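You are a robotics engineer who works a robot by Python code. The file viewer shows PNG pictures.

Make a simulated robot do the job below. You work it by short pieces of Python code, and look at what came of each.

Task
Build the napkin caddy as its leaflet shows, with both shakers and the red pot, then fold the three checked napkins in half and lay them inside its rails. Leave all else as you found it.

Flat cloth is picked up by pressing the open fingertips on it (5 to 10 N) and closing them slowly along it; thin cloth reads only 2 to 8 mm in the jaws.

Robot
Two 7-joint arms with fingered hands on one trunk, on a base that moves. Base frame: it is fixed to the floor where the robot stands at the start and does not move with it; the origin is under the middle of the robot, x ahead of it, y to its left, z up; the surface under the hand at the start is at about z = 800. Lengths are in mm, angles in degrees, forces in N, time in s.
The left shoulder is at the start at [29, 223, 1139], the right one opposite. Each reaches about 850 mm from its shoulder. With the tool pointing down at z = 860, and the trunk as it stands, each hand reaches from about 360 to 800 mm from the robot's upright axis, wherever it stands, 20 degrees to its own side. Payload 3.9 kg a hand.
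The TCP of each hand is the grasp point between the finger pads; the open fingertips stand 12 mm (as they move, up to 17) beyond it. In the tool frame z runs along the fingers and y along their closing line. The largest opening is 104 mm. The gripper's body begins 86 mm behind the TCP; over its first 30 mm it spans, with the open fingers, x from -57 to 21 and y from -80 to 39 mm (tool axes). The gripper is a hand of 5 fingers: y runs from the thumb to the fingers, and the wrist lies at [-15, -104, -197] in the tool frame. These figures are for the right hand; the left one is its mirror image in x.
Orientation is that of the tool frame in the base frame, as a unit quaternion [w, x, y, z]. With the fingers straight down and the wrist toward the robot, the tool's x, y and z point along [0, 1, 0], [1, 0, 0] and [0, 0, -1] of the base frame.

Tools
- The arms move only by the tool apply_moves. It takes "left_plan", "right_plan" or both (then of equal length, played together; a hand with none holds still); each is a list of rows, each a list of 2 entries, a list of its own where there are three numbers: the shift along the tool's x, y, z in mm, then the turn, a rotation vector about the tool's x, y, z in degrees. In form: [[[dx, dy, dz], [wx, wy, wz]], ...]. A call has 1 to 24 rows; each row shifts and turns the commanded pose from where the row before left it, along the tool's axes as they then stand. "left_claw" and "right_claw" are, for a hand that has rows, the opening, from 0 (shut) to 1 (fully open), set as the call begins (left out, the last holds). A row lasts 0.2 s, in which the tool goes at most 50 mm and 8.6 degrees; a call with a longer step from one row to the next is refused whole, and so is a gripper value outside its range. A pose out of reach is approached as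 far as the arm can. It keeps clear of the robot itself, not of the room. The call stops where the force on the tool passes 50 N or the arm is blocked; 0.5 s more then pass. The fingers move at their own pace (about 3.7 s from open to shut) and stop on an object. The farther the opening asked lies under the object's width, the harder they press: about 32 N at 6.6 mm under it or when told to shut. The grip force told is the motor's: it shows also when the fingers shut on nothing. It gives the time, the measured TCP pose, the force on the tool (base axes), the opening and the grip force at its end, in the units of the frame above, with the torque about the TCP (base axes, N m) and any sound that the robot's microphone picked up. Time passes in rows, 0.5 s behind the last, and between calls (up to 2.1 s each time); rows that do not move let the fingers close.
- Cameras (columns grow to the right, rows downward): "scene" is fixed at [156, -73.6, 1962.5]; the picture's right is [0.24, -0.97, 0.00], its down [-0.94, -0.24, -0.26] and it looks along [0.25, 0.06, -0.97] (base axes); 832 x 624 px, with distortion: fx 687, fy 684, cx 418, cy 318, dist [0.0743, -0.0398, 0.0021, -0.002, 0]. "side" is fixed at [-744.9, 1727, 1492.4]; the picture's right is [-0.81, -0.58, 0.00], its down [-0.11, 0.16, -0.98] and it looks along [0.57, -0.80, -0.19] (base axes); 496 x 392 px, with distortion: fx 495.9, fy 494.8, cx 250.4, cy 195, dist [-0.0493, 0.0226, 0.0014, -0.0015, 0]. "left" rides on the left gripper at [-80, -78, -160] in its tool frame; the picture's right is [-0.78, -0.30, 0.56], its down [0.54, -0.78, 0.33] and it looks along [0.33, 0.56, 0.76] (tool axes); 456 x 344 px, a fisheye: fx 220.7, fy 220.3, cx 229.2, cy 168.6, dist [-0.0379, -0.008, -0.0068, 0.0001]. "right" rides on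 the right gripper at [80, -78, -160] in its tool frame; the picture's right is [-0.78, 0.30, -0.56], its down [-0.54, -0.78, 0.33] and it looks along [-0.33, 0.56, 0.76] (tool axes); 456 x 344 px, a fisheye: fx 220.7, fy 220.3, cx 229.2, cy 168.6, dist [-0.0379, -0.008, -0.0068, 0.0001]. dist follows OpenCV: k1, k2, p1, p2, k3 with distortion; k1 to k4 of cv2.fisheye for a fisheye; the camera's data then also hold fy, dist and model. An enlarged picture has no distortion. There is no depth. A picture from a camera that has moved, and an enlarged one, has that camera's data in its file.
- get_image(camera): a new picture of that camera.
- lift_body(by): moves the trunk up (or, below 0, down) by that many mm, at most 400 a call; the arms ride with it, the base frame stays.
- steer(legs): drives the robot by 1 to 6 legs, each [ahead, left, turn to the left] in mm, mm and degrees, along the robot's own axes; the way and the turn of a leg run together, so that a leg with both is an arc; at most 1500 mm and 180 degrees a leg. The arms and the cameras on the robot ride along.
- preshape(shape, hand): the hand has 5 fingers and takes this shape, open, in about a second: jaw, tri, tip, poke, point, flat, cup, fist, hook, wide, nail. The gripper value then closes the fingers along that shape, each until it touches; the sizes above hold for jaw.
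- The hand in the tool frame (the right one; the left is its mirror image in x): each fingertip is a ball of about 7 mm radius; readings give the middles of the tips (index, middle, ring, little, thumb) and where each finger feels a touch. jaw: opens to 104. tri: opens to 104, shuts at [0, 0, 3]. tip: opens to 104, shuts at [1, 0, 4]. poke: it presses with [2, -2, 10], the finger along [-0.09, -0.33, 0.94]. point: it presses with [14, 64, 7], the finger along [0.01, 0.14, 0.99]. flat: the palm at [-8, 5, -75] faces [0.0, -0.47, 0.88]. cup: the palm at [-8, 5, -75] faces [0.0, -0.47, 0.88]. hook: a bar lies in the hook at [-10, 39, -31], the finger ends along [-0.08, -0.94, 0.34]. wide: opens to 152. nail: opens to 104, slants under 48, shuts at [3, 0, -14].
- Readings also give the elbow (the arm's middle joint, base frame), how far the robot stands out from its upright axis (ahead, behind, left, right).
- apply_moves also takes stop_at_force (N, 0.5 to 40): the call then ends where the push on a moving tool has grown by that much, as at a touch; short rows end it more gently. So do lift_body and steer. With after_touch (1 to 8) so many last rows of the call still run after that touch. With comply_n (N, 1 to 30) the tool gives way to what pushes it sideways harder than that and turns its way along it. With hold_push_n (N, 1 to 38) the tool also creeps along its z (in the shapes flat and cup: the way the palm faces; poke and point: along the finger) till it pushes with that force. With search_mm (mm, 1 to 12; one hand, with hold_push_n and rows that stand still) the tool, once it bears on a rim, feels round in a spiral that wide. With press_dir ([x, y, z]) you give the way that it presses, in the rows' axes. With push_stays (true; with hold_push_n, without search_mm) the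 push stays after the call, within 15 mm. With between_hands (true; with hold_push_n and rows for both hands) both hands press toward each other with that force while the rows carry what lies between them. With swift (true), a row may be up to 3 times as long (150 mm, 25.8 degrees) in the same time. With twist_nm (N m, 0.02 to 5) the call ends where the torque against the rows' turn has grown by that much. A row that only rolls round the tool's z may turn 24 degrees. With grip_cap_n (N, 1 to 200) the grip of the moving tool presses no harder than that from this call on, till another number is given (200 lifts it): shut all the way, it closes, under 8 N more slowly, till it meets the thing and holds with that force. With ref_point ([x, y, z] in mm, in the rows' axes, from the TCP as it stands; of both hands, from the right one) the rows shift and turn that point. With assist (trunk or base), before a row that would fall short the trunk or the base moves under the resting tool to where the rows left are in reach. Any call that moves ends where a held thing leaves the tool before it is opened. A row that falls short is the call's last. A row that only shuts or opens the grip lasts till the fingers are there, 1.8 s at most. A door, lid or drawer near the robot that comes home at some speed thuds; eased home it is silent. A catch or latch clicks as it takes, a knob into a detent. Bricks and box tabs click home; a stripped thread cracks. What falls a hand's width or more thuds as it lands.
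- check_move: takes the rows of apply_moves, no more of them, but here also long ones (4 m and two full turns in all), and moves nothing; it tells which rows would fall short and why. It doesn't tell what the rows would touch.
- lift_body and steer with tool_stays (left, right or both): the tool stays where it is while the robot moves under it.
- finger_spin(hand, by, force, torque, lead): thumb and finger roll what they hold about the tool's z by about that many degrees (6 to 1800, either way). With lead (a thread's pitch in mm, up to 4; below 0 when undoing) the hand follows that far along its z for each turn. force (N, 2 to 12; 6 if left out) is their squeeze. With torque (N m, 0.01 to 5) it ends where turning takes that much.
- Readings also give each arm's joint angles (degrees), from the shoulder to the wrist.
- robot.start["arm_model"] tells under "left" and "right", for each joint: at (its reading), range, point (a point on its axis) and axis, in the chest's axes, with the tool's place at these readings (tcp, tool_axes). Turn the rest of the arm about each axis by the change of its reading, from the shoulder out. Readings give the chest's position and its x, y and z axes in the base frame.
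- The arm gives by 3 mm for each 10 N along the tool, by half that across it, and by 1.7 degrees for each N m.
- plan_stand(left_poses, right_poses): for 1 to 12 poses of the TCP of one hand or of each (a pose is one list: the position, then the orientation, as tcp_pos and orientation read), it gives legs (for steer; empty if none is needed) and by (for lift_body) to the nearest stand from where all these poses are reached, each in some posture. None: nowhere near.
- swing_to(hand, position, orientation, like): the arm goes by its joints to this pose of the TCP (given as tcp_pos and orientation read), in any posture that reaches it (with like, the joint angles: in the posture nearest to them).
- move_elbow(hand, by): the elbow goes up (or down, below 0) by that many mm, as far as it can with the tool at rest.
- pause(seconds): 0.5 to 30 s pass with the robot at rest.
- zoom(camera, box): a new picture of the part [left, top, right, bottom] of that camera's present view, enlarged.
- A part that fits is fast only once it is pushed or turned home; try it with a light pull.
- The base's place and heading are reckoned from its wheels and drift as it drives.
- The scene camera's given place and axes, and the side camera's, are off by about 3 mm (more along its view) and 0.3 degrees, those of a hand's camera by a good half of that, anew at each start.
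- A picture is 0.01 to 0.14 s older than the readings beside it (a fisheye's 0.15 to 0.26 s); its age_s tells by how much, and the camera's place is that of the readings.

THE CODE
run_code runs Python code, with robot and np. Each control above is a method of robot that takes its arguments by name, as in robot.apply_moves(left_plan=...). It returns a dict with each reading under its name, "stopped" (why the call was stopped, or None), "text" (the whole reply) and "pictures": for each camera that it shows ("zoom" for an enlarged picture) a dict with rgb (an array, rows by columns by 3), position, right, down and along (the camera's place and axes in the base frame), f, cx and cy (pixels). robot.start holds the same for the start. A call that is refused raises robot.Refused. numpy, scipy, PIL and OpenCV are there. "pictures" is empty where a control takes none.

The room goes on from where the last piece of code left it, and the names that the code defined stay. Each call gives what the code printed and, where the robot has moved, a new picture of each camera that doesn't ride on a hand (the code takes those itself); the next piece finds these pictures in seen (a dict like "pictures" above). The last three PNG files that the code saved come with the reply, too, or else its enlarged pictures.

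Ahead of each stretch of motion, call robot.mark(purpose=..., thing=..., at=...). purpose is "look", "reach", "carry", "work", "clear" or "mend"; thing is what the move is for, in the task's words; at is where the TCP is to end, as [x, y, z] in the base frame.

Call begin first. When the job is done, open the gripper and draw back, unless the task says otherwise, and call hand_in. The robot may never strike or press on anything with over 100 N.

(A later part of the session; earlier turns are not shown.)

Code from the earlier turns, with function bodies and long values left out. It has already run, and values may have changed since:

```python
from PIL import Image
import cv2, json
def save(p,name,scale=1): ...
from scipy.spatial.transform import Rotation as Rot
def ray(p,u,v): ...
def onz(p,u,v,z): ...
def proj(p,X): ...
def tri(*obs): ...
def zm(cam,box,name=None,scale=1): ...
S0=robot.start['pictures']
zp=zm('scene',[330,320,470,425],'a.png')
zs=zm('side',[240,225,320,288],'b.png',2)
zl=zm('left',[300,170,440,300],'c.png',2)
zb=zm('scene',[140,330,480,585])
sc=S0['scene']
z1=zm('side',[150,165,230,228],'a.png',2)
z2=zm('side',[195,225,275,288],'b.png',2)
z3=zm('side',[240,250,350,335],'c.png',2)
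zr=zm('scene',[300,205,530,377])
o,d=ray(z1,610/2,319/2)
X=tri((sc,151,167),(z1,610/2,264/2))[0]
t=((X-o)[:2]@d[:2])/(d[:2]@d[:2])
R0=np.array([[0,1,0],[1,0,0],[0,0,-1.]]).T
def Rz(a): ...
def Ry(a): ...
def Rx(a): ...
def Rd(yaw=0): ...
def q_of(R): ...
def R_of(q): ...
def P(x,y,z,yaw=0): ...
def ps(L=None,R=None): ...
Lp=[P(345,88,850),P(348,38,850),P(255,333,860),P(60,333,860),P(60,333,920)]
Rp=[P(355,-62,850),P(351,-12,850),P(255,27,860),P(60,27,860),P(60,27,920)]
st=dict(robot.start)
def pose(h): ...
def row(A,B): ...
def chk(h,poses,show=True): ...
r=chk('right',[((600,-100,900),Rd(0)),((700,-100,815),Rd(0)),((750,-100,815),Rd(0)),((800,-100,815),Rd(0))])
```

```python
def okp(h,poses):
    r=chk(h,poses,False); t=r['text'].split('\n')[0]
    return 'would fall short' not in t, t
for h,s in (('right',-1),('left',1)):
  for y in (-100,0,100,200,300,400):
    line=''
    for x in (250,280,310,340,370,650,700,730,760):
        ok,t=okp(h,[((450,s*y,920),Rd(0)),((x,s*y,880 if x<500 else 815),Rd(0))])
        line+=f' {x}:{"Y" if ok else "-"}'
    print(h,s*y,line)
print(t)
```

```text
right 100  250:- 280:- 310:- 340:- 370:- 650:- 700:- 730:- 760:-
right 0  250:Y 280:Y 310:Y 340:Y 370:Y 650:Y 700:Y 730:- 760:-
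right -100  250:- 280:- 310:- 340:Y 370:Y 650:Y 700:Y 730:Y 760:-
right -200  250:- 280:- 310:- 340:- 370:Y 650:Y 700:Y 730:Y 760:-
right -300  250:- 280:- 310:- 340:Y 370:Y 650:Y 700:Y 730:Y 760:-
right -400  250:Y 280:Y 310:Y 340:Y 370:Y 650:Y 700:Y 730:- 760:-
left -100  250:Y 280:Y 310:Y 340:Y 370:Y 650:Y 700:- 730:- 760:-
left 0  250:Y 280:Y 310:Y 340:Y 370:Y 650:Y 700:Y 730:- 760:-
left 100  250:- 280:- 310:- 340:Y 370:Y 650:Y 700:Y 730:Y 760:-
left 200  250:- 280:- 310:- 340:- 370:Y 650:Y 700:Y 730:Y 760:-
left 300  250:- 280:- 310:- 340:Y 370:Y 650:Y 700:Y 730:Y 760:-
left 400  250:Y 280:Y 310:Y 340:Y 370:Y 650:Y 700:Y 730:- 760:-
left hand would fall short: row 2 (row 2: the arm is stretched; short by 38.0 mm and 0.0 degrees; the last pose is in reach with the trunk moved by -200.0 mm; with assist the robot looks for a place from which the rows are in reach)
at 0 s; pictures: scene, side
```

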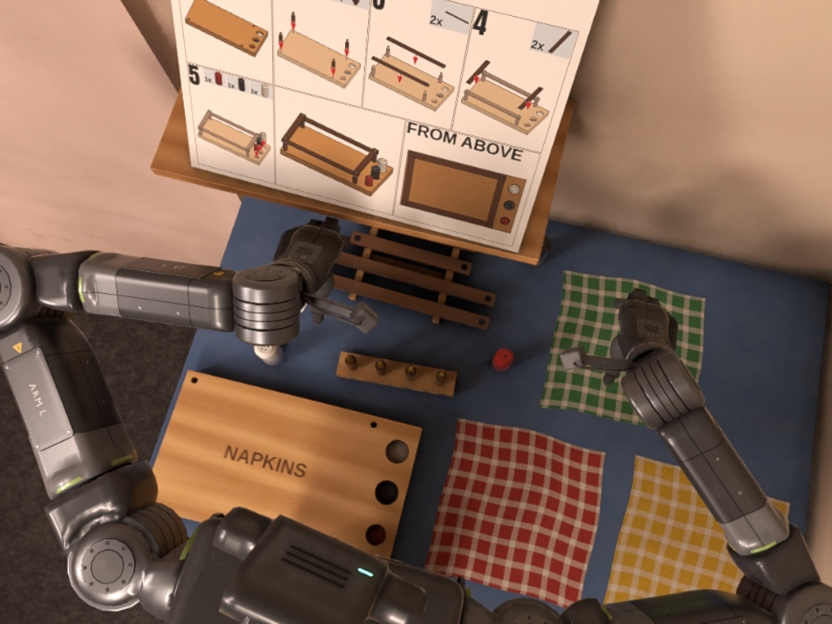

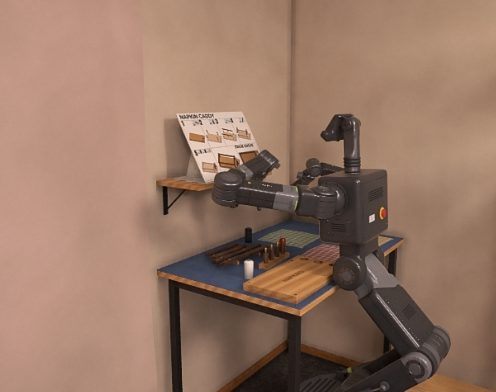

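```python
z4=zm('side',[250,270,496,392],'a.png',2)
z5=zm('scene',[0,330,260,624],'b.png',1)
z6=zm('left',[100,270,260,344],'c.png',2)
print(onz(z3,505/2,700/2,700))
```

```text
[ 60.9 318.7 700. ]
at 0 s; pictures: a.png, b.png, c.png
```

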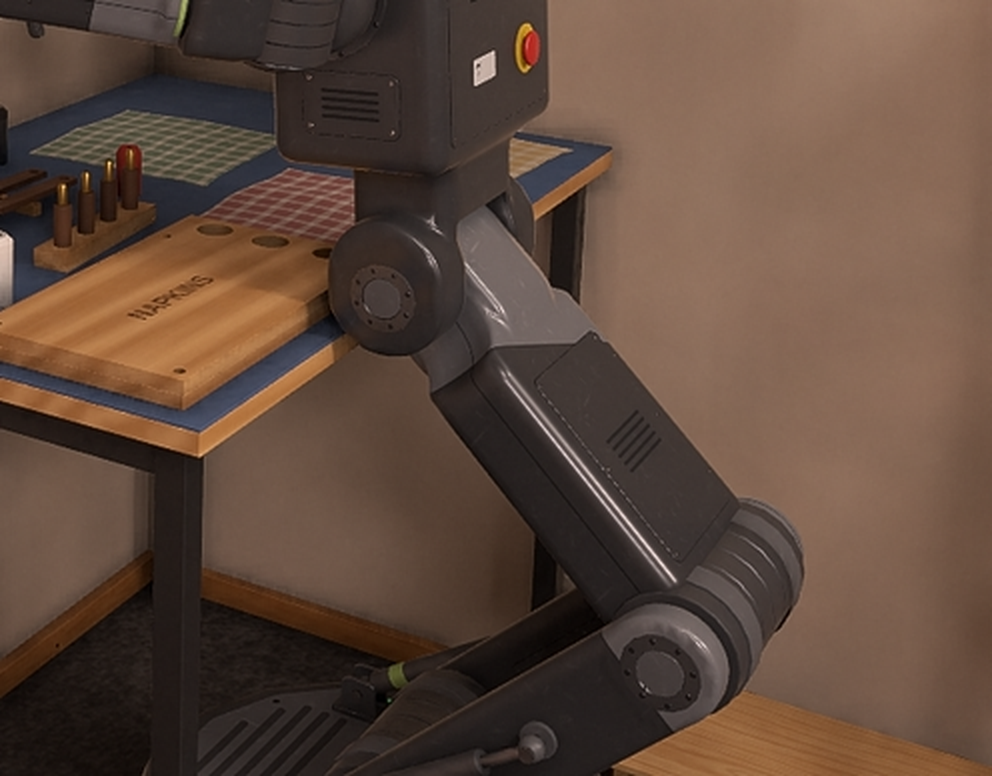

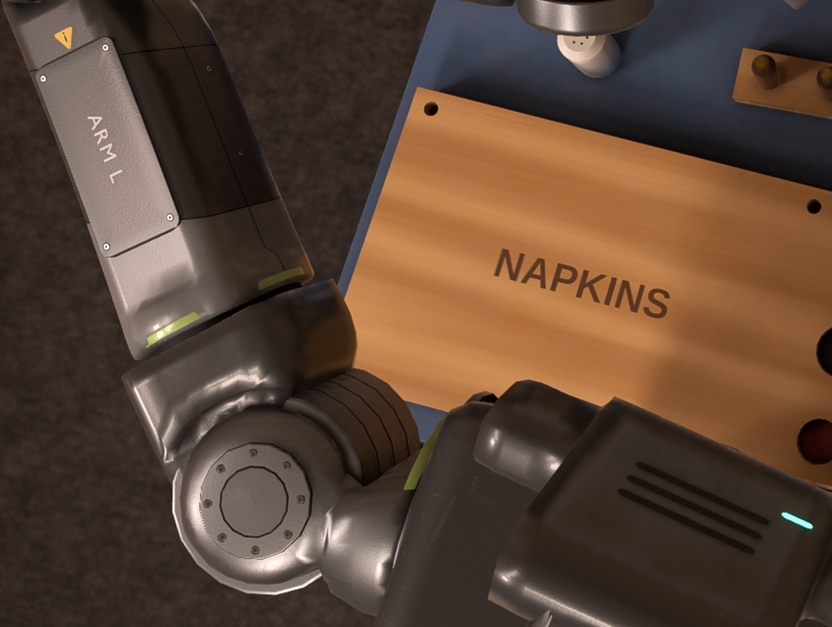

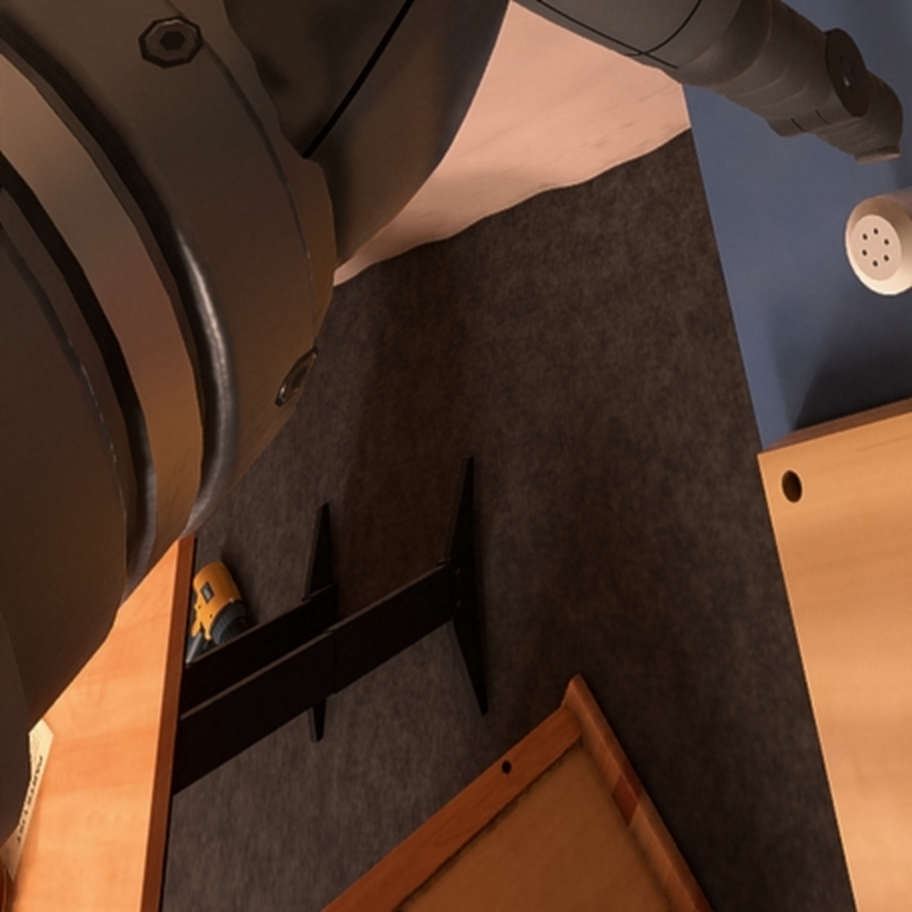

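```python
for n,(u,v) in dict(skirtR1=(205,600),skirtR2=(420,655),skirtB1=(0,697),skirtB2=(148,578)).items(): print(n,onz(z4,u/2,v/2,0))
for n,(u,v) in dict(w1=(745,690),w2=(990,760),w3=(620,770)).items(): print(n,[onz(z4,u/2,v/2,z) for z in (0,100,200,300,450)])
for n,(u,v) in dict(b1=(275,688),b2=(200,725),b3=(147,770),b4=(345,680)).items(): print(n,[onz(z4,u/2,v/2,z) for z in (100,200,300)])
for n,(u,v) in dict(tray=(578,675),tray2=(710,910),tray3=(330,910),foot=(485,712),foot2=(470,460)).items(): print(n,[onz(z6,u/2,v/2,z) for z in (0,400,700)])
z7=zm('side',[376,297,496,392],'a.png',2)
z8=zm('side',[260,320,380,392],'b.png',2)
z9=zm('left',[150,290,330,344],'c.png',2)
```

```text
skirtR1 [ 581.6 -662.1    0. ]
skirtR2 [ 254.6 -704.5    0. ]
skirtB1 [ 679.7 -268.7    0. ]
skirtB2 [ 686.3 -669.7    0. ]
w1 [array([-148.3, -880.2,    0. ]), array([-188.2, -705.5,  100. ]), array([-228.2, -530.8,  200. ]), array([-268.2, -356.1,  300. ]), array([-328.2,  -94. ,  450. ])]
w2 [array([-453.3, -894.7,    0. ]), array([-472.8, -719. ,  100. ]), array([-492.3, -543.4,  200. ]), array([-511.9, -367.7,  300. ]), array([-541.2, -104.2,  450. ])]
w3 [array([ -69.1, -593.9,    0. ]), array([-114.4, -438.4,  100. ]), array([-159.7, -282.9,  200. ]), array([-205. , -127.4,  300. ]), array([-272.9,  105.9,  450. ])]
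b1 [array([ 307.3, -358.1,  100. ]), array([ 231.7, -208.3,  200. ]), array([156.1, -58.6, 300. ])]
b2 [array([ 344.1, -228.5,  100. ]), array([265.9, -88.1, 200. ]), array([187.7,  52.3, 300. ])]
b3 [array([ 348.4, -108.6,  100. ]), array([269.9,  23.3, 200. ]), array([191.4, 155.1, 300. ])]
b4 [array([ 242. , -427.9,  100. ]), array([ 171.1, -273.1,  200. ]), array([ 100.3, -118.3,  300. ])]
tray [array([ -62.2, 1455.4,    0. ]), array([ 70.7, 988.7, 400. ]), array([170.4, 638.7, 700. ])]
tray2 [array([-289.3, 1252. ,    0. ]), array([-81.8, 852.2, 400. ]), array([ 73.9, 552.3, 700. ])]
tray3 [array([-284.7, 2123.7,    0. ]), array([ -78.6, 1437.3,  400. ]), array([ 75.9, 922.5, 700. ])]
foot [array([ -86.2, 1686.3,    0. ]), array([  54.6, 1143.7,  400. ]), array([160.2, 736.8, 700. ])]
foot2 [array([ 235.4, 1689.5,    0. ]), array([ 270.5, 1145.9,  400. ]), array([296.8, 738.2, 700. ])]
at 0 s; pictures: a.png, b.png, c.png
```

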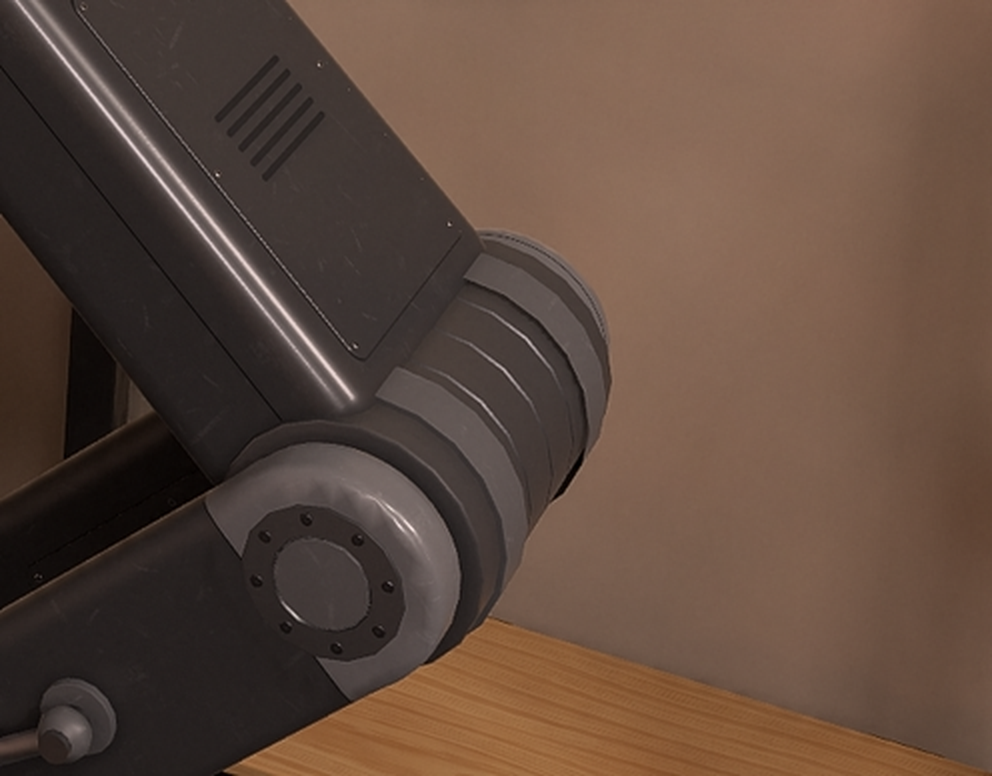

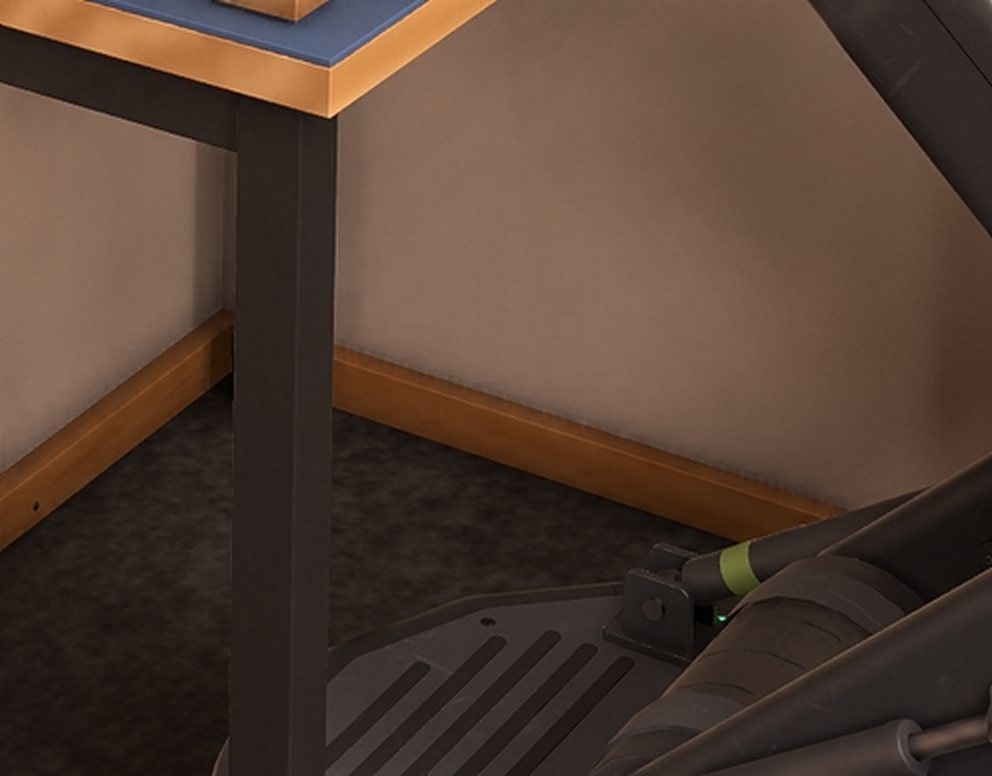

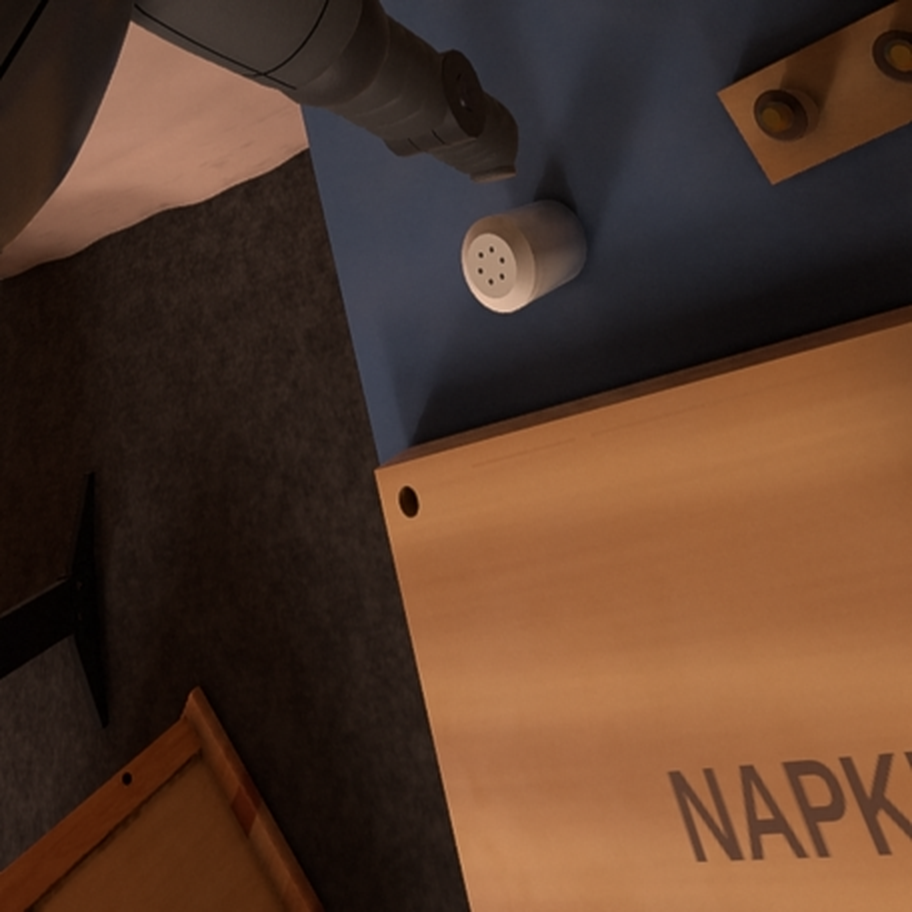

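```python
def upd(r):
    for k,v in r.items():
        if k not in('pictures','text'): st[k]=v
    return r
def brief(r,h=None):
    for hh in ([h] if h else ['left','right']):
        print(hh,'pos',r[hh+'_tcp_pos'],'F',r[hh+'_wrist_force'],'T',r[hh+'_wrist_torque'],'open',r[hh+'_opening'],'grip',r[hh+'_gripper_force'],'q',r[hh+'_joint angles'],'elbow',r[hh+'_elbow'])
    print('t',r['time'],'stopped',r['stopped'],'base',r.get('robot x, y, heading'),'chest',r.get('chest position'))
    known=('time','left_','right_','trunk travel','robot x','stands out','chest ')
    for l in r['text'].split('\n'):
        if not l.startswith(known): print('  >',l)
robot.mark(purpose='reach',thing='posts',at=[163,-301,979])
r=upd(robot.steer(legs=[[-290,0,0]]))
print(r['text'])
```

```text
time: 2.5
left_tcp_pos: [119.2, 118.5, 1056.6]
left_orientation: [-0.001, 0.705, 0.709, 0.0]
left_wrist_force: [0.0, -0.1, 0.0]
left_wrist_torque: [0.01, 0.0, 0.01]
left_opening: 103.8
left_gripper_force: 0.0
left_shape: jaw
left_fingertips: [[-6.3, 58.5, 3.6], [10.6, 58.9, 4.7], [27.7, 60.2, -0.7], [42.9, 57.2, -19.5], [0.4, -59.4, 2.2]]
left_joint angles: [104.8, 41.8, -77.7, 126.3, 71.3, -96.8, 81.3]
left_elbow: [-21.0, 428.0, 1193.0]
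right_tcp_pos: [153.9, -299.3, 979.2]
right_orientation: [-0.001, 0.706, 0.708, 0.001]
right_wrist_force: [-0.3, -0.2, 0.2]
right_wrist_torque: [0.03, -0.03, 0.01]
right_opening: 103.8
right_gripper_force: 0.0
right_shape: jaw
right_fingertips: [[6.1, 58.0, 3.1], [-11.0, 58.8, 4.3], [-27.8, 58.9, -1.0], [-42.4, 56.4, -19.1], [-0.1, -58.9, 2.4]]
right_joint angles: [66.1, 70.2, -50.0, 123.6, 62.1, -81.6, 48.3]
right_elbow: [-151.0, -525.0, 1092.0]
trunk travel left (down, up): [-257.0, 135.0]
robot x, y, heading: [-301.0, -0.0, 0.4]
stands out: [530.0, 390.0, 500.0, 600.0]
chest position: [-310.1, -0.8, 1141.4]
chest axes: [[0.9978, 0.0048, -0.0668], [-0.0048, 1.0, 0.0008], [0.0668, -0.0005, 0.9978]]
at 3 s; pictures: scene, side
```

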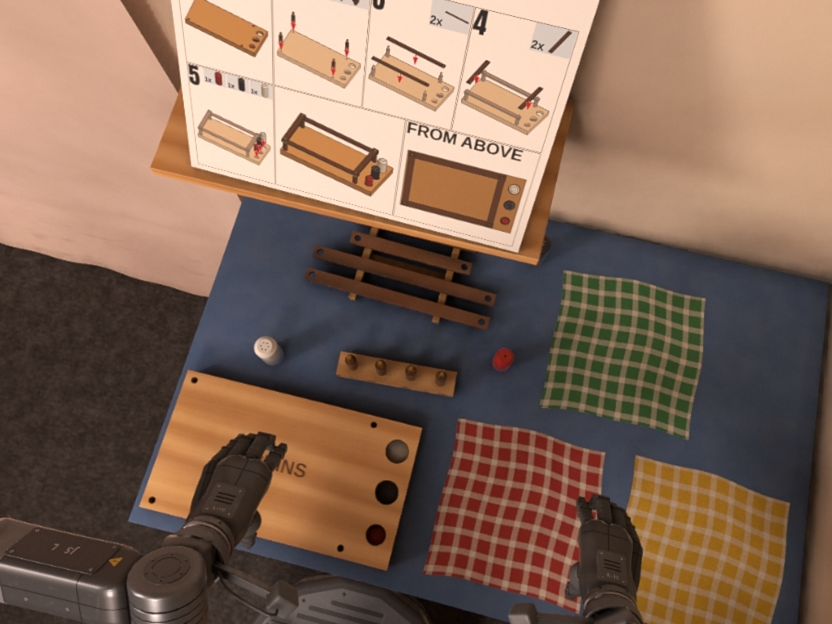

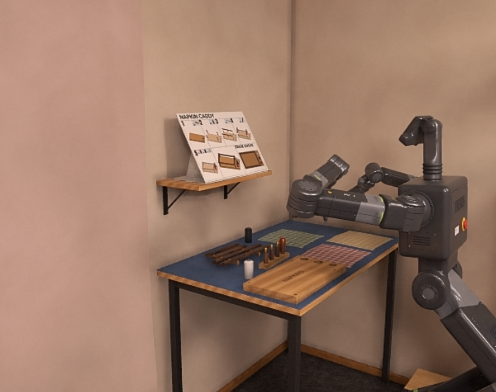

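```python
def cam(c): return robot.get_image(camera=c)['pictures'][c]
def zat(c,X,half,name=None,scale=1,p=None):
    if p is None: p=S0[c] if c in('scene','side') else cam(c)
    u,v=proj(p,X)[0]; H,W=p['rgb'].shape[:2]
    hy=half*H/W
    l=min(max(u-half,0),W-2*half); t=min(max(v-hy,0),H-2*hy)
    return zm(c,[int(round(l)),int(round(t)),int(round(l+2*half)),int(round(t+2*hy))],name,scale)
za=zat('scene',[158,333,827],95,'a.png')
zc=zat('scene',[158,10,827],105,'b.png')
zd=zat('scene',[520,50,818],105,'c.png')
```

```text
at 3 s; pictures: a.png, b.png, c.png
```

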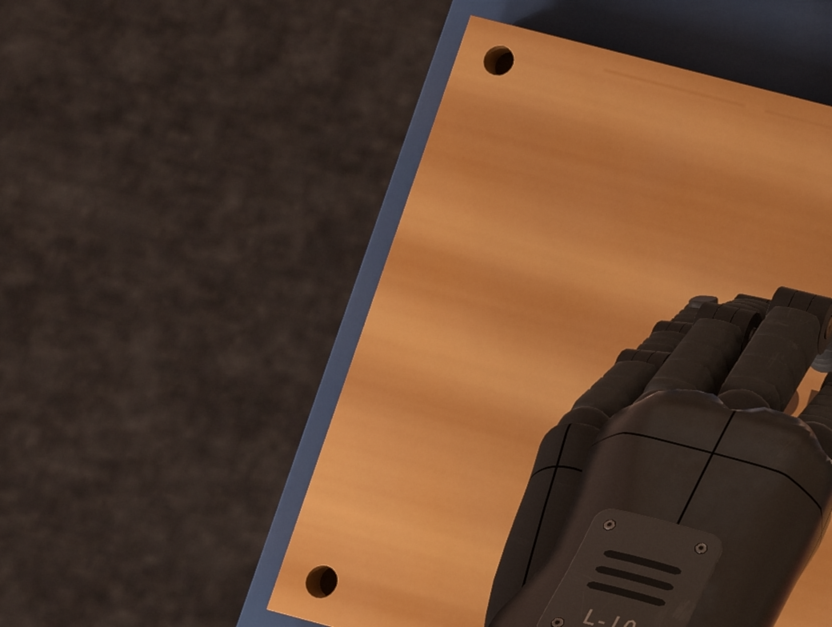

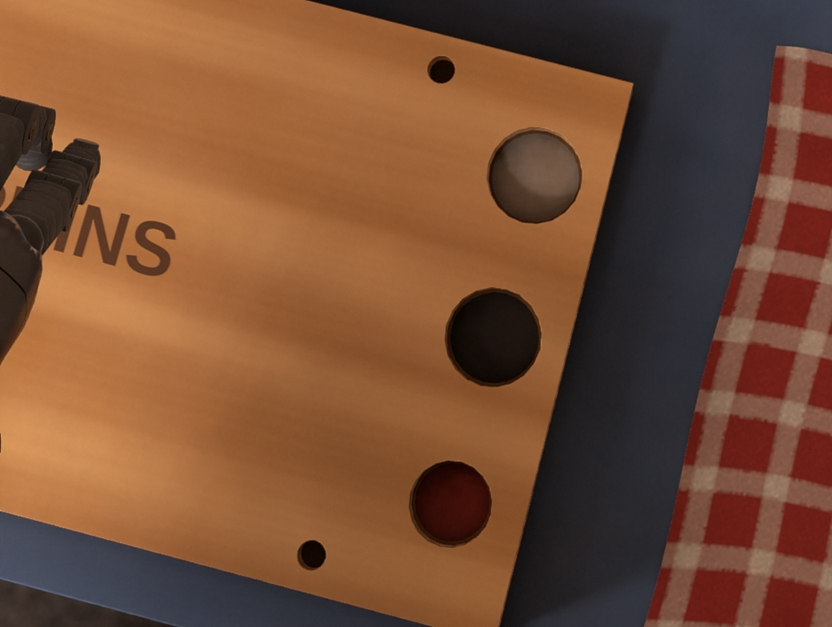

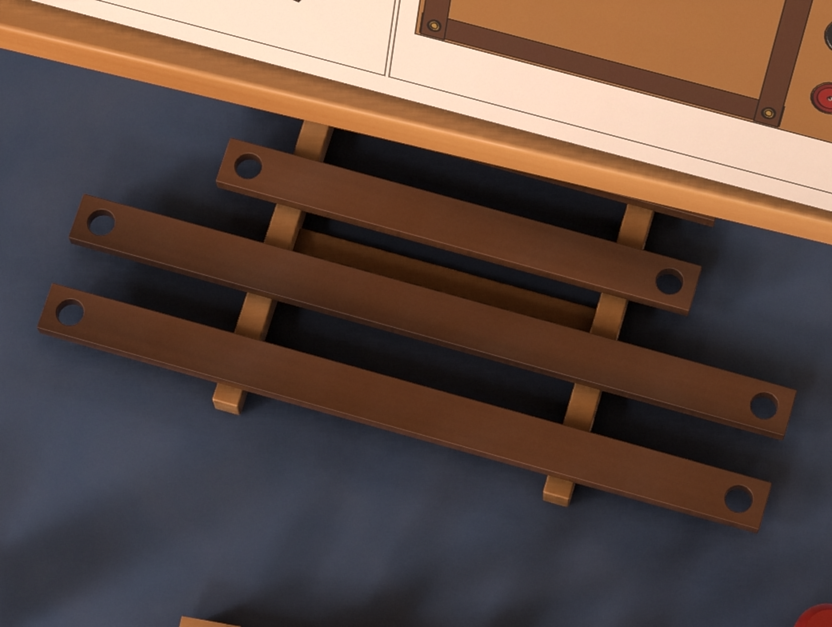

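```python
pl=cam('left');pr=cam('right');save(pl,'a.png',2);save(pr,'b.png',2)
ze=zm('side',[240,245,350,332],'c.png',2)
```

```text
at 3 s; pictures: a.png, b.png, c.png
```

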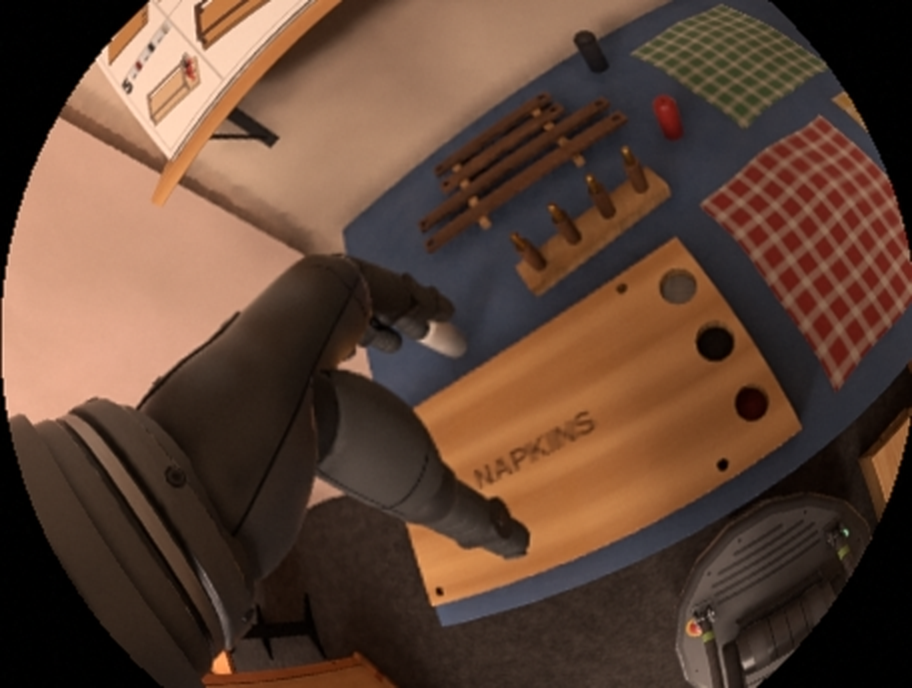

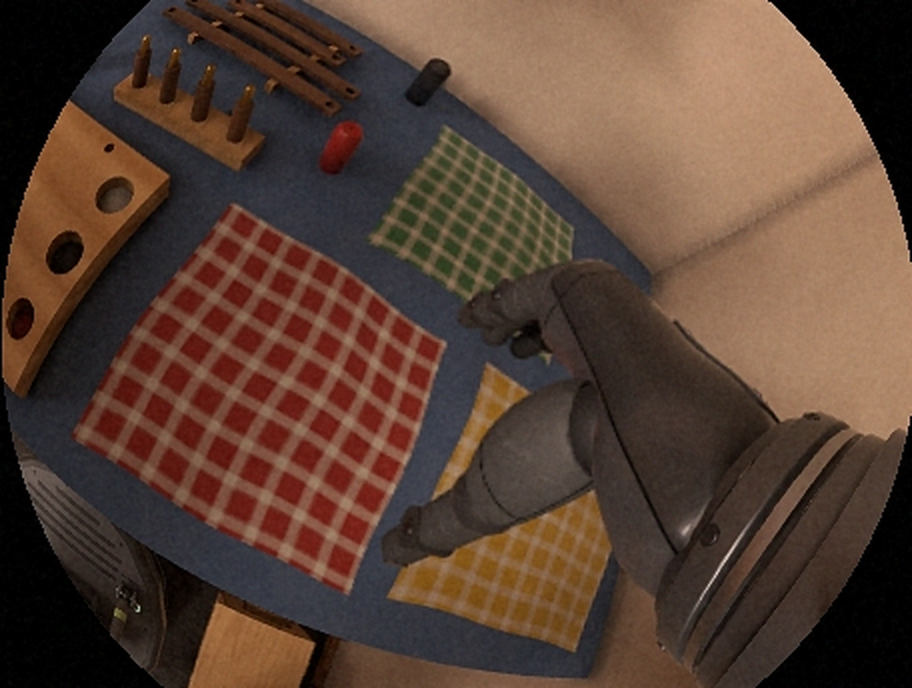

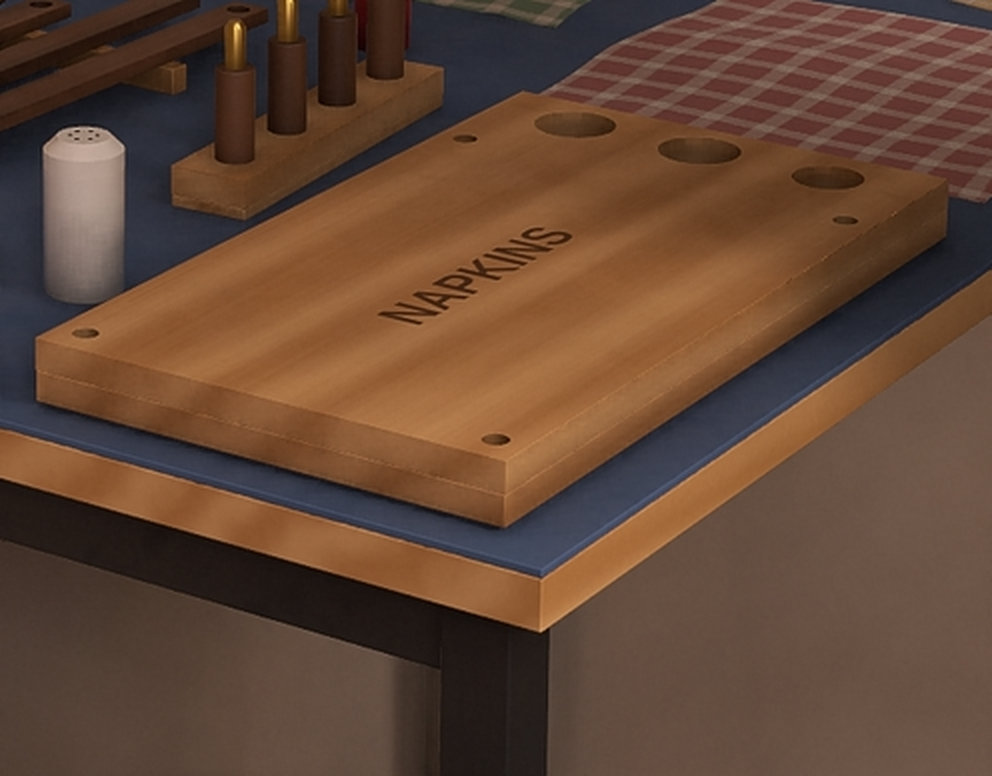

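```python
from scipy.ndimage import map_coordinates, gaussian_filter
from scipy.optimize import least_squares, minimize
def sample(p,X,sig=0):
    uv=proj(p,X.reshape(-1,3)); img=np.asarray(p['rgb'],float)
    if sig: img=gaussian_filter(img,(sig,sig,0))
    out=np.stack([map_coordinates(img[...,k],[uv[:,1],uv[:,0]],order=1,cval=0) for k in range(3)],-1)
    return out.reshape(X.shape[:-1]+(3,))
def ortho(p,C,half,res=0.2,halfy=None):
    # picture up = +x, picture left = +y
    a=np.arange(half,-half-1e-6,-res); hy=halfy or half; b=np.arange(hy,-hy-1e-6,-res)
    X=np.zeros((len(a),len(b),3)); X[...,0]=C[0]+a[:,None]; X[...,1]=C[1]+b[None,:]; X[...,2]=C[2]
    return sample(p,X)
def fitc(p,C,r,rng=8,res=0.2,freer=True):
    half=r+rng+3
    im=np.log(ortho(p,C,half,res)+12); im=gaussian_filter(im,(1.5,1.5,0))
    gy=np.gradient(im,axis=0);gx=np.gradient(im,axis=1)
    th=np.linspace(0,2*np.pi,72,endpoint=False);n=im.shape[0];c0=(n-1)/2
    def score(a,b,rr):
        i=c0-a/res+rr/res*np.sin(th); j=c0-b/res+rr/res*np.cos(th)
        g=np.stack([map_coordinates(gy[...,k],[i,j],order=1)*np.sin(th)+map_coordinates(gx[...,k],[i,j],order=1)*np.cos(th) for k in range(3)],-1)
        return np.sqrt(np.linalg.norm(g,axis=1)).mean()
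    best=max(((score(a,b,r),a,b) for a in np.arange(-rng,rng+.01,.5) for b in np.arange(-rng,rng+.01,.5)))
    if freer:
        s=minimize(lambda x:-score(*x),[best[1],best[2],r],method='Nelder-Mead',options=dict(initial_simplex=np.array([best[1],best[2],r])+np.vstack([np.zeros(3),np.eye(3)*.3]),xatol=.01,fatol=1e-6)).x
    else:
        s=list(minimize(lambda x:-score(x[0],x[1],r),[best[1],best[2]],method='Nelder-Mead',options=dict(initial_simplex=np.array([best[1],best[2]])+np.vstack([np.zeros(2),np.eye(2)*.3]),xatol=.01,fatol=1e-6)).x)+[r]
    v=np.clip(ortho(p,C,half,res)**0.7*5.3,0,255).astype('uint8').copy()
    for t in th[::3]: cv2.circle(v,(int(round(c0-s[1]/res+s[2]/res*np.cos(t))),int(round(c0-s[0]/res+s[2]/res*np.sin(t)))),1,(0,255,0),-1)
    return np.array([C[0]+s[0],C[1]+s[1],C[2]]),s[2],cv2.resize(v,(200,200))
def sheet(ims,name,n=5):
    while len(ims)%n: ims=ims+[np.zeros_like(ims[0])]
    Image.fromarray(np.vstack([np.hstack(ims[i:i+n]) for i in range(0,len(ims),n)])).save(name)
ZB=827.3
W0=dict(FL=([255.6,332.9,ZB],5.6),FR=([255.6,26.6,ZB],5.6),NL=([60.3,332.5,ZB],5.6),NR=([60.3,26.6,ZB],5.6),PW=([223.8,-21.5,ZB],19.3),PB=([157.4,-21.4,ZB],19.3),PR=([92.3,-21.5,ZB],16.3),
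 L1r=([472.3,-106.7,818.4],6.4),L2r=([516.4,-108,818.4],6.4),S1r=([562,-54.4,818.4],6.4),S1l=([569,141.3,818.4],6.4),L1l=(onz(zd,69,312,818.4),6.4),L2l=(onz(zd,101,221,818.4),6.4))
W={};ims=[]
for k,(X,r) in W0.items():
    z=zat('scene',X,60); c,rr,v=fitc(z,np.array(X,float),r,rng=3); W[k]=(c,rr); ims.append(v); print(k,c,round(rr,2))
sheet(ims,'a.png')
```

```text
FL [255.6 332.9 827.3] 5.57
FR [255.7  26.5 827.3] 5.6
NL [ 59.2 333.1 827.3] 5.62
NR [ 59.5  26.4 827.3] 5.56
PW [223.2 -22.  827.3] 18.85
PB [157.6 -21.7 827.3] 19.28
PR [ 91.5 -21.6 827.3] 16.33
L1r [ 472.2 -106.8  818.4] 6.03
L2r [ 516.2 -108.2  818.4] 6.05
S1r [562.1 -54.7 818.4] 6.09
S1l [569.  141.2 818.4] 6.07
L1l [483.  199.4 818.4] 6.11
L2l [527.  197.9 818.4] 6.11
at 3 s; pictures: a.png
```

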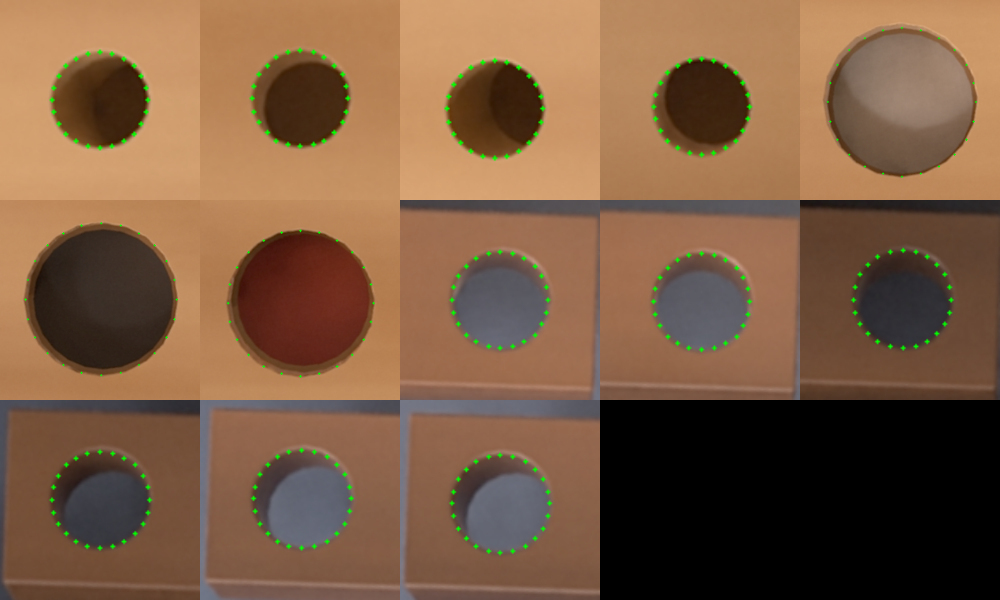

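```python
W['PW']=(np.array([223.8,-21.7,ZB]),19.3)
def meas(c,keys,off=(0,0,0),rng=8,half=30,name='a.png'):
    p=cam(c);out={};ims=[]
    for k in keys:
        X,r=W[k]; X=X+np.array(off)
        z=zat(c,X,half,p=p); cc,rr,v=fitc(z,X,r,rng=rng)
        o=np.array(z['position']);d=cc-o;d/=np.linalg.norm(d)
        out[k]=(o,d,cc); ims.append(v); print(c,k,cc,'d',cc-W[k][0],round(rr,2))
    if name: sheet(ims,name)
    return out
mL=meas('left',['FR','NL','NR','PW','PB','PR','L1r','L1l','L2r'],off=(0,0,2),name='a.png')
mR=meas('right',['FR','PW','PB','PR','L1r','L2r'],off=(0,0,2),name='b.png')
```

```text
left FR [259.   25.2 829.3] d [ 3.3 -1.3  2. ] 5.6
left NL [ 61.4 333.2 829.3] d [2.2 0.1 2. ] 5.6
left NR [ 61.2  25.4 829.3] d [ 1.8 -1.   2. ] 5.29
left PW [226.8 -23.1 829.3] d [ 3.  -1.4  2. ] 19.48
left PB [160.2 -23.2 829.3] d [ 2.6 -1.5  2. ] 19.41
left PR [ 93.8 -23.1 829.3] d [ 2.2 -1.5  2. ] 16.39
left L1r [ 479.3 -109.6  820.4] d [ 7.  -2.8  2. ] 6.0
left L1l [490.3 200.2 820.4] d [7.3 0.8 2. ] 6.01
left L2r [ 524.2 -111.2  820.4] d [ 8. -3.  2.] 6.01
right FR [255.6  26.9 829.3] d [-0.2  0.4  2. ] 5.55
right PW [223.2 -21.7 829.3] d [-0.6  0.   2. ] 19.55
right PB [156.5 -21.7 829.3] d [-1.  -0.1  2. ] 19.34
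right PR [ 89.9 -21.6 829.3] d [-1.6  0.1  2. ] 16.15
right L1r [ 476.1 -107.4  820.4] d [ 3.9 -0.6  2. ] 6.1
right L2r [ 521.  -108.8  820.4] d [ 4.8 -0.6  2. ] 6.09
at 3 s; pictures: a.png, b.png
```

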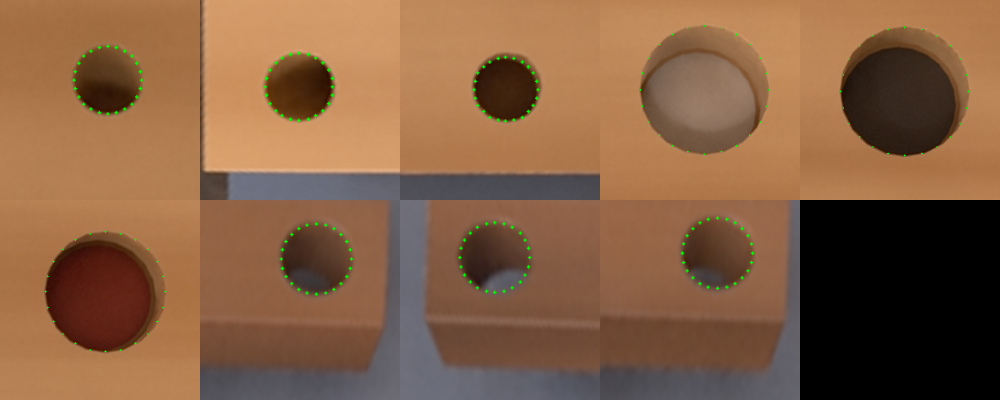

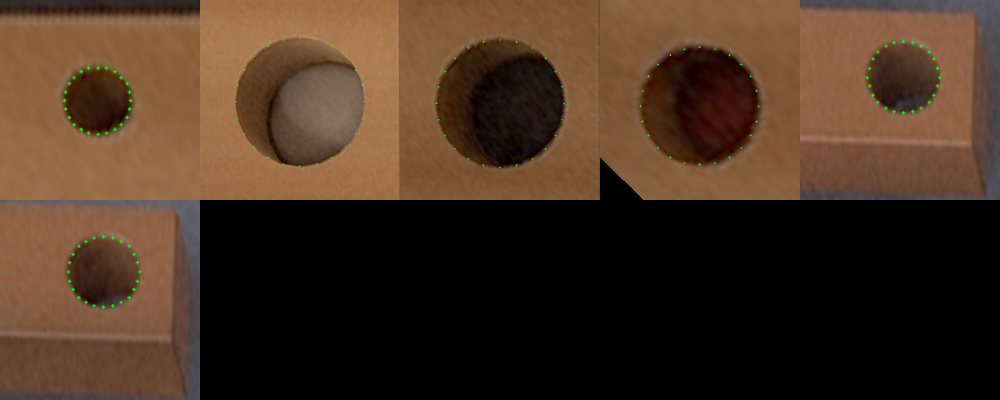

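```python
OBS=[]  # (cam, stand, landmark, cam position, cam axes (cols right,down,along), dir in cam, sigma angle)
stand=1
def addobs(c,p,k,X=None,uv=None,sig=0.15,sd_=None):
    A=np.array([p['right'],p['down'],p['along']]).T
    if uv is not None: o,d=ray(p,*uv)
    else: o=np.array(p['position'],float); d=np.array(X)-o; d/=np.linalg.norm(d)
    OBS.append(dict(c=c,s=(stand if sd_ is None else sd_),k=k,o=o,A=A,d=np.linalg.solve(A,d),sig=sig))
for k in W: addobs('scene',sc,k,X=W[k][0],sig=0.15 if k[0] in'FN' else 0.3)
for k,m in mL.items(): addobs('left',pl,k,X=m[2],sig=0.2 if k in('FR','NL','PW','PB','PR') else 0.4)
for k,m in mR.items(): addobs('right',pr,k,X=m[2],sig=0.2 if k[0]!='L' else 0.4)
for k,uv in dict(FL=(85,332.5),FR=(465.5,138),NL=(496,439),NR=(845.5,219.5),PW=(575.5,124),PB=(699.5,150),PR=(827.5,177)).items(): addobs('side',ze,k,uv=((uv[0]-.5)/2,(uv[1]-.5)/2),sig=0.5)
for k,uv in dict(L1r=(878,259),L2r=(784,239),S1r=(603,251),S1l=(260,381),L1l=(349,470),L2l=(250,445),S2l=(167,357),S2r=(513,231)).items(): addobs('side',z2,k,uv=((uv[0]-.5)/2,(uv[1]-.5)/2),sig=0.5)
for i,((a,b),(c,d),(e,f)) in enumerate(zip([(113,221),(296,255),(479,289),(663,322)],[(320,273),(393,237),(462,202),(530,169)],[(225,199),(297,164),(382,125),(477,79)])):
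    addobs('scene',zp,f'T{i}',uv=(a,b),sig=.25); addobs('side',zs,f'T{i}',uv=((c-.5)/2,(d-.5)/2),sig=.5)
addobs('left',zl,'FL',uv=(9.5/2,422.5/2),sig=.6,sd_=0);addobs('left',zl,'FR',uv=(427.5/2,317.5/2),sig=.4,sd_=0);addobs('left',zl,'NL',uv=(118.5/2,887.5/2),sig=.5,sd_=0)
addobs('left',z9,'FL',uv=(407.5/2,501/2),sig=.3,sd_=0)
def group(k): return 'B' if k in('FL','FR','NL','NR','PW','PB','PR') else 'R' if k[0] in 'LS' else 'T' if k[0]=='T' else k
INIT={k:W[k][0].copy() for k in W}; INIT.update(S2l=np.array([612,146,818.4]),S2r=np.array([605,-50,818.4]),T0=np.array([345.2,87.8,884]),T1=np.array([348.3,37.7,884]),T2=np.array([351.6,-12.1,884]),T3=np.array([354.8,-62.1,884]))
BASE={0:np.array([0.3,0.5]),1:np.array([-301.,0])}
EXTRA=[]
def bundle(verbose=True):
    global SOL
    keys=sorted({o['k'] for o in OBS}); groups=sorted({group(k) for k in keys}); cams=['scene','side','left','right']; stands=sorted(BASE)
    x0=np.concatenate([np.concatenate([INIT[k][:2] for k in keys]),[np.mean([INIT[k][2] for k in keys if group(k)==g]) for g in groups],np.zeros(24+3*len(stands))])
    def unpack(x):
        n=2*len(keys); L={k:np.array([x[2*i],x[2*i+1],x[n+groups.index(group(k))]]) for i,k in enumerate(keys)}; n+=len(groups)
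        C={c:x[n+6*i:n+6*i+6] for i,c in enumerate(cams)}; n+=24
        return L,C,{s:x[n+3*i:n+3*i+3] for i,s in enumerate(stands)}
    def res(x):
        L,C,Sx=unpack(x); r=[]; RC={c:Rot.from_rotvec(C[c][3:],degrees=True).as_matrix() for c in cams}; RS={s:Rz(Sx[s][2]) for s in stands}
        for o in OBS:
            X=L[o['k']]
            if o['c'] in('left','right'):
                b=np.r_[BASE[o['s']],0]; X=RS[o['s']]@(X-b)+b+np.r_[Sx[o['s']][:2],0]
            v=np.linalg.solve(o['A'],X-o['o'])-C[o['c']][:3]; d=RC[o['c']]@o['d']; d=d/np.linalg.norm(d)
            r+=list((v-d*(v@d))/o['sig'])
        for c in cams: r+=list(C[c][:3]/(2.5 if c in cams[:2] else 1.3))+list(C[c][3:]/(.25 if c in cams[:2] else .14))
        for s in stands: r+=list(Sx[s]/(np.array([.3,.3,.03]) if s==0 else np.array([6,6,.6])))
        for a,b,dist in [('S2l','S2r',None)]:
            r.append((np.linalg.norm(L['S2l']-L['S2r'])-np.linalg.norm(L['S1l']-L['S1r']))/.2)
        for f in EXTRA: r+=list(f(L,C,Sx))
        return np.array(r)
    s=least_squares(res,x0,loss='soft_l1',f_scale=2); L,C,Sx=unpack(s.x); SOL=dict(L=L,C=C,S=Sx)
    for k in L: INIT[k]=L[k]
    if verbose:
        np.set_printoptions(precision=2,suppress=True)
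        print('rms',np.sqrt(np.mean(s.fun**2)));print(C);print(Sx)
        for k in L: print(k,L[k],'-> now',toO(L[k]))
        e=np.linalg.norm(s.fun[:3*len(OBS)].reshape(-1,3),axis=1)
        print([(o['c'],o['s'],o['k'],round(x*o['sig'],2)) for o,x in zip(OBS,e) if x>2.5])
def toO(X,s=None):
    s=stand if s is None else s; b=np.r_[BASE[s],0]; S_=SOL['S'][s]
    return Rz(S_[2])@(np.array(X,float)-b)+b+np.r_[S_[:2],0]
def fix(c,p):
    # picture with its camera pose corrected by the fit
    q=dict(p);A=np.array([p['right'],p['down'],p['along']]).T;e=SOL['C'][c]
    q['position']=np.array(p['position'])+A@e[:3];B=A@Rot.from_rotvec(e[3:],degrees=True).as_matrix()
    q['right'],q['down'],q['along']=B.T; return q
bundle()
```

```text
rms 0.30726993737156993
{'scene': array([ 0.23, -0.78, -3.86,  0.14,  0.15, -0.02]), 'side': array([-0.88,  0.06,  1.16,  0.15,  0.02,  0.14]), 'left': array([ 0.59,  0.98, -1.05, -0.18,  0.1 ,  0.06]), 'right': array([-0.55, -0.8 ,  1.24,  0.01, -0.07, -0.03])}
{0: array([ 0.03, -0.01, -0.01]), 1: array([-4.36,  0.96,  0.03])}
FL [258.92 330.25 831.48] -> now [254.41 331.47 831.48]
FR [258.89  24.02 831.48] -> now [254.51  25.24 831.48]
L1l [486.07 196.68 823.84] -> now [481.61 198.   823.84]
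L1r [ 475.37 -109.25  823.84] -> now [ 471.05 -107.93  823.84]
L2l [530.12 195.12 823.84] -> now [525.67 196.46 823.84]
L2r [ 519.36 -110.75  823.84] -> now [ 515.04 -109.42  823.84]
NL [ 62.71 330.26 831.48] -> now [ 58.2  331.38 831.48]
NR [ 62.78  23.98 831.48] -> now [ 58.4   25.11 831.48]
PB [160.84 -24.14 831.48] -> now [156.48 -22.97 831.48]
PR [ 94.88 -24.04 831.48] -> now [ 90.53 -22.9  831.48]
PW [226.92 -24.07 831.48] -> now [222.57 -22.87 831.48]
S1l [572.13 138.59 823.84] -> now [567.7  139.95 823.84]
S1r [565.31 -57.27 823.84] -> now [560.97 -55.91 823.84]
S2l [616.67 136.55 823.84] -> now [612.25 137.93 823.84]
S2r [609.65 -59.3  823.84] -> now [605.32 -57.92 823.84]
T0 [348.15  85.32 888.78] -> now [343.75  86.58 888.78]
T1 [351.22  35.24 888.78] -> now [346.84  36.5  888.78]
T2 [354.33 -14.61 888.78] -> now [349.98 -13.35 888.78]
T3 [357.61 -64.53 888.78] -> now [353.28 -63.26 888.78]
[]
at 3 s; pictures: none, as the robot has not moved
```

```python
from scipy.spatial.transform import Slerp
def V(*a): return np.array(a,float)
def mkpath(A,wps,v=45,w=8.0,blend=25,ease=True,n=None):
    pts=[A]+[(np.array(p,float),R) for p,R in wps]
    seg=[max(np.linalg.norm(b[0]-a[0])/v,np.degrees(Rot.from_matrix(a[1].T@b[1]).magnitude())/w,1e-3) for a,b in zip(pts,pts[1:])]
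    T=np.r_[0,np.cumsum(seg)]; tot=T[-1]
    sl=Slerp(T,Rot.from_matrix(np.array([p[1] for p in pts]))); PP=np.array([p[0] for p in pts])
    def pos(t): return np.array([np.interp(t,T,PP[:,k]) for k in range(3)])
    N=n or max(1,int(np.ceil(tot+(1.0 if ease and tot>1 else 0))))
    wts=np.ones(N)
    if ease and N>=3: wts[0]=wts[-1]=.5
    ts=np.cumsum(wts)/wts.sum()*tot
    out=[]
    for t in ts:
        b=min(blend/v,t,tot-t); t=min(t,tot)
        p=np.mean([pos(t+s) for s in np.linspace(-b,b,9)],0) if b>1e-6 else pos(t)
        out.append((p,sl(t).as_matrix()))
    return out
def rows_of(A,poses):
    rows=[]
    for B in poses: rows.append(row(A,B));A=B
    return rows
Z=[[0,0,0],[0,0,0]]
def go(L=None,R=None,lc=None,rc=None,v=45,w=8.0,blend=25,pad=0,check=True,dry=False,quiet=False,**kw):
    plans={}
    for h,wp in(('left',L),('right',R)):
        if wp is not None: plans[h]=mkpath(pose(h),wp,v,w,blend)
    N=max(len(p) for p in plans.values())
    for h,wp in(('left',L),('right',R)):
        if wp is not None: plans[h]=rows_of(pose(h),mkpath(pose(h),wp,v,w,blend,n=N))+[Z]*pad
    a={h+'_plan':p for h,p in plans.items()}
    if check or dry:
        t=robot.check_move(**a)['text']
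        if 'fall short' in t or dry:
            print('CHECK',N,t)
            if dry or 'would fall short' in t: return None
    if lc is not None: a['left_claw']=lc
    if rc is not None: a['right_claw']=rc
    r=upd(robot.apply_moves(**a,**kw))
    if not quiet: brief(r,None if len(plans)==2 else list(plans)[0])
    return r
def LM(k): return toO(SOL['L'][k])
robot.mark(purpose='reach',thing='post',at=[353,-63,850])
r=upd(robot.preshape(shape='tri',hand='right')); print(r['right_fingertips'],r['right_opening'])
T3=LM('T3')
r=go(L=[(V(190,290,1000),Rd(0))],R=[(V(T3[0],T3[1]+2,925),Rd(0))],rc=0.45,v=35)
print(r['right_fingertips'])
pr=cam('right');save(pr,'a.png',2)
```

```text
[[9.0, 59.0, 3.1], [-8.7, 59.2, 3.3], [-24.2, -7.0, -52.9], [-36.1, -8.6, -57.7], [-0.1, -58.9, 2.4]] 102.1
left pos [189.2, 290.9, 1000.6] F [0.1, 0.0, 0.0] T [0.0, 0.01, 0.01] open 103.8 grip 0.0 q [94.3, 66.9, -79.3, 116.1, 66.9, -75.5, 50.4] elbow [-126.0, 518.0, 1145.0]
right pos [352.1, -60.1, 926.4] F [-0.2, 0.1, 0.0] T [-0.01, -0.02, -0.01] open 46.7 grip 0.0 q [77.6, 15.3, -64.5, 71.2, 39.8, -79.4, 48.7] elbow [41.0, -290.0, 1059.0]
t 6.5 stopped None base [-300.9, -0.0, 0.4] chest [-308.4, 1.7, 1142.4]
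  > left joints allow a turn about the tool's z of: [200.0, -150.0]
  > right joints allow a turn about the tool's z of: [70.0, -80.0]
[[8.7, 30.8, 3.6], [-9.4, 30.8, 4.0], [-25.4, -8.1, -54.4], [-35.9, -7.8, -61.4], [0.2, -30.6, 2.7]]
at 6 s; pictures: scene, side, a.png
```

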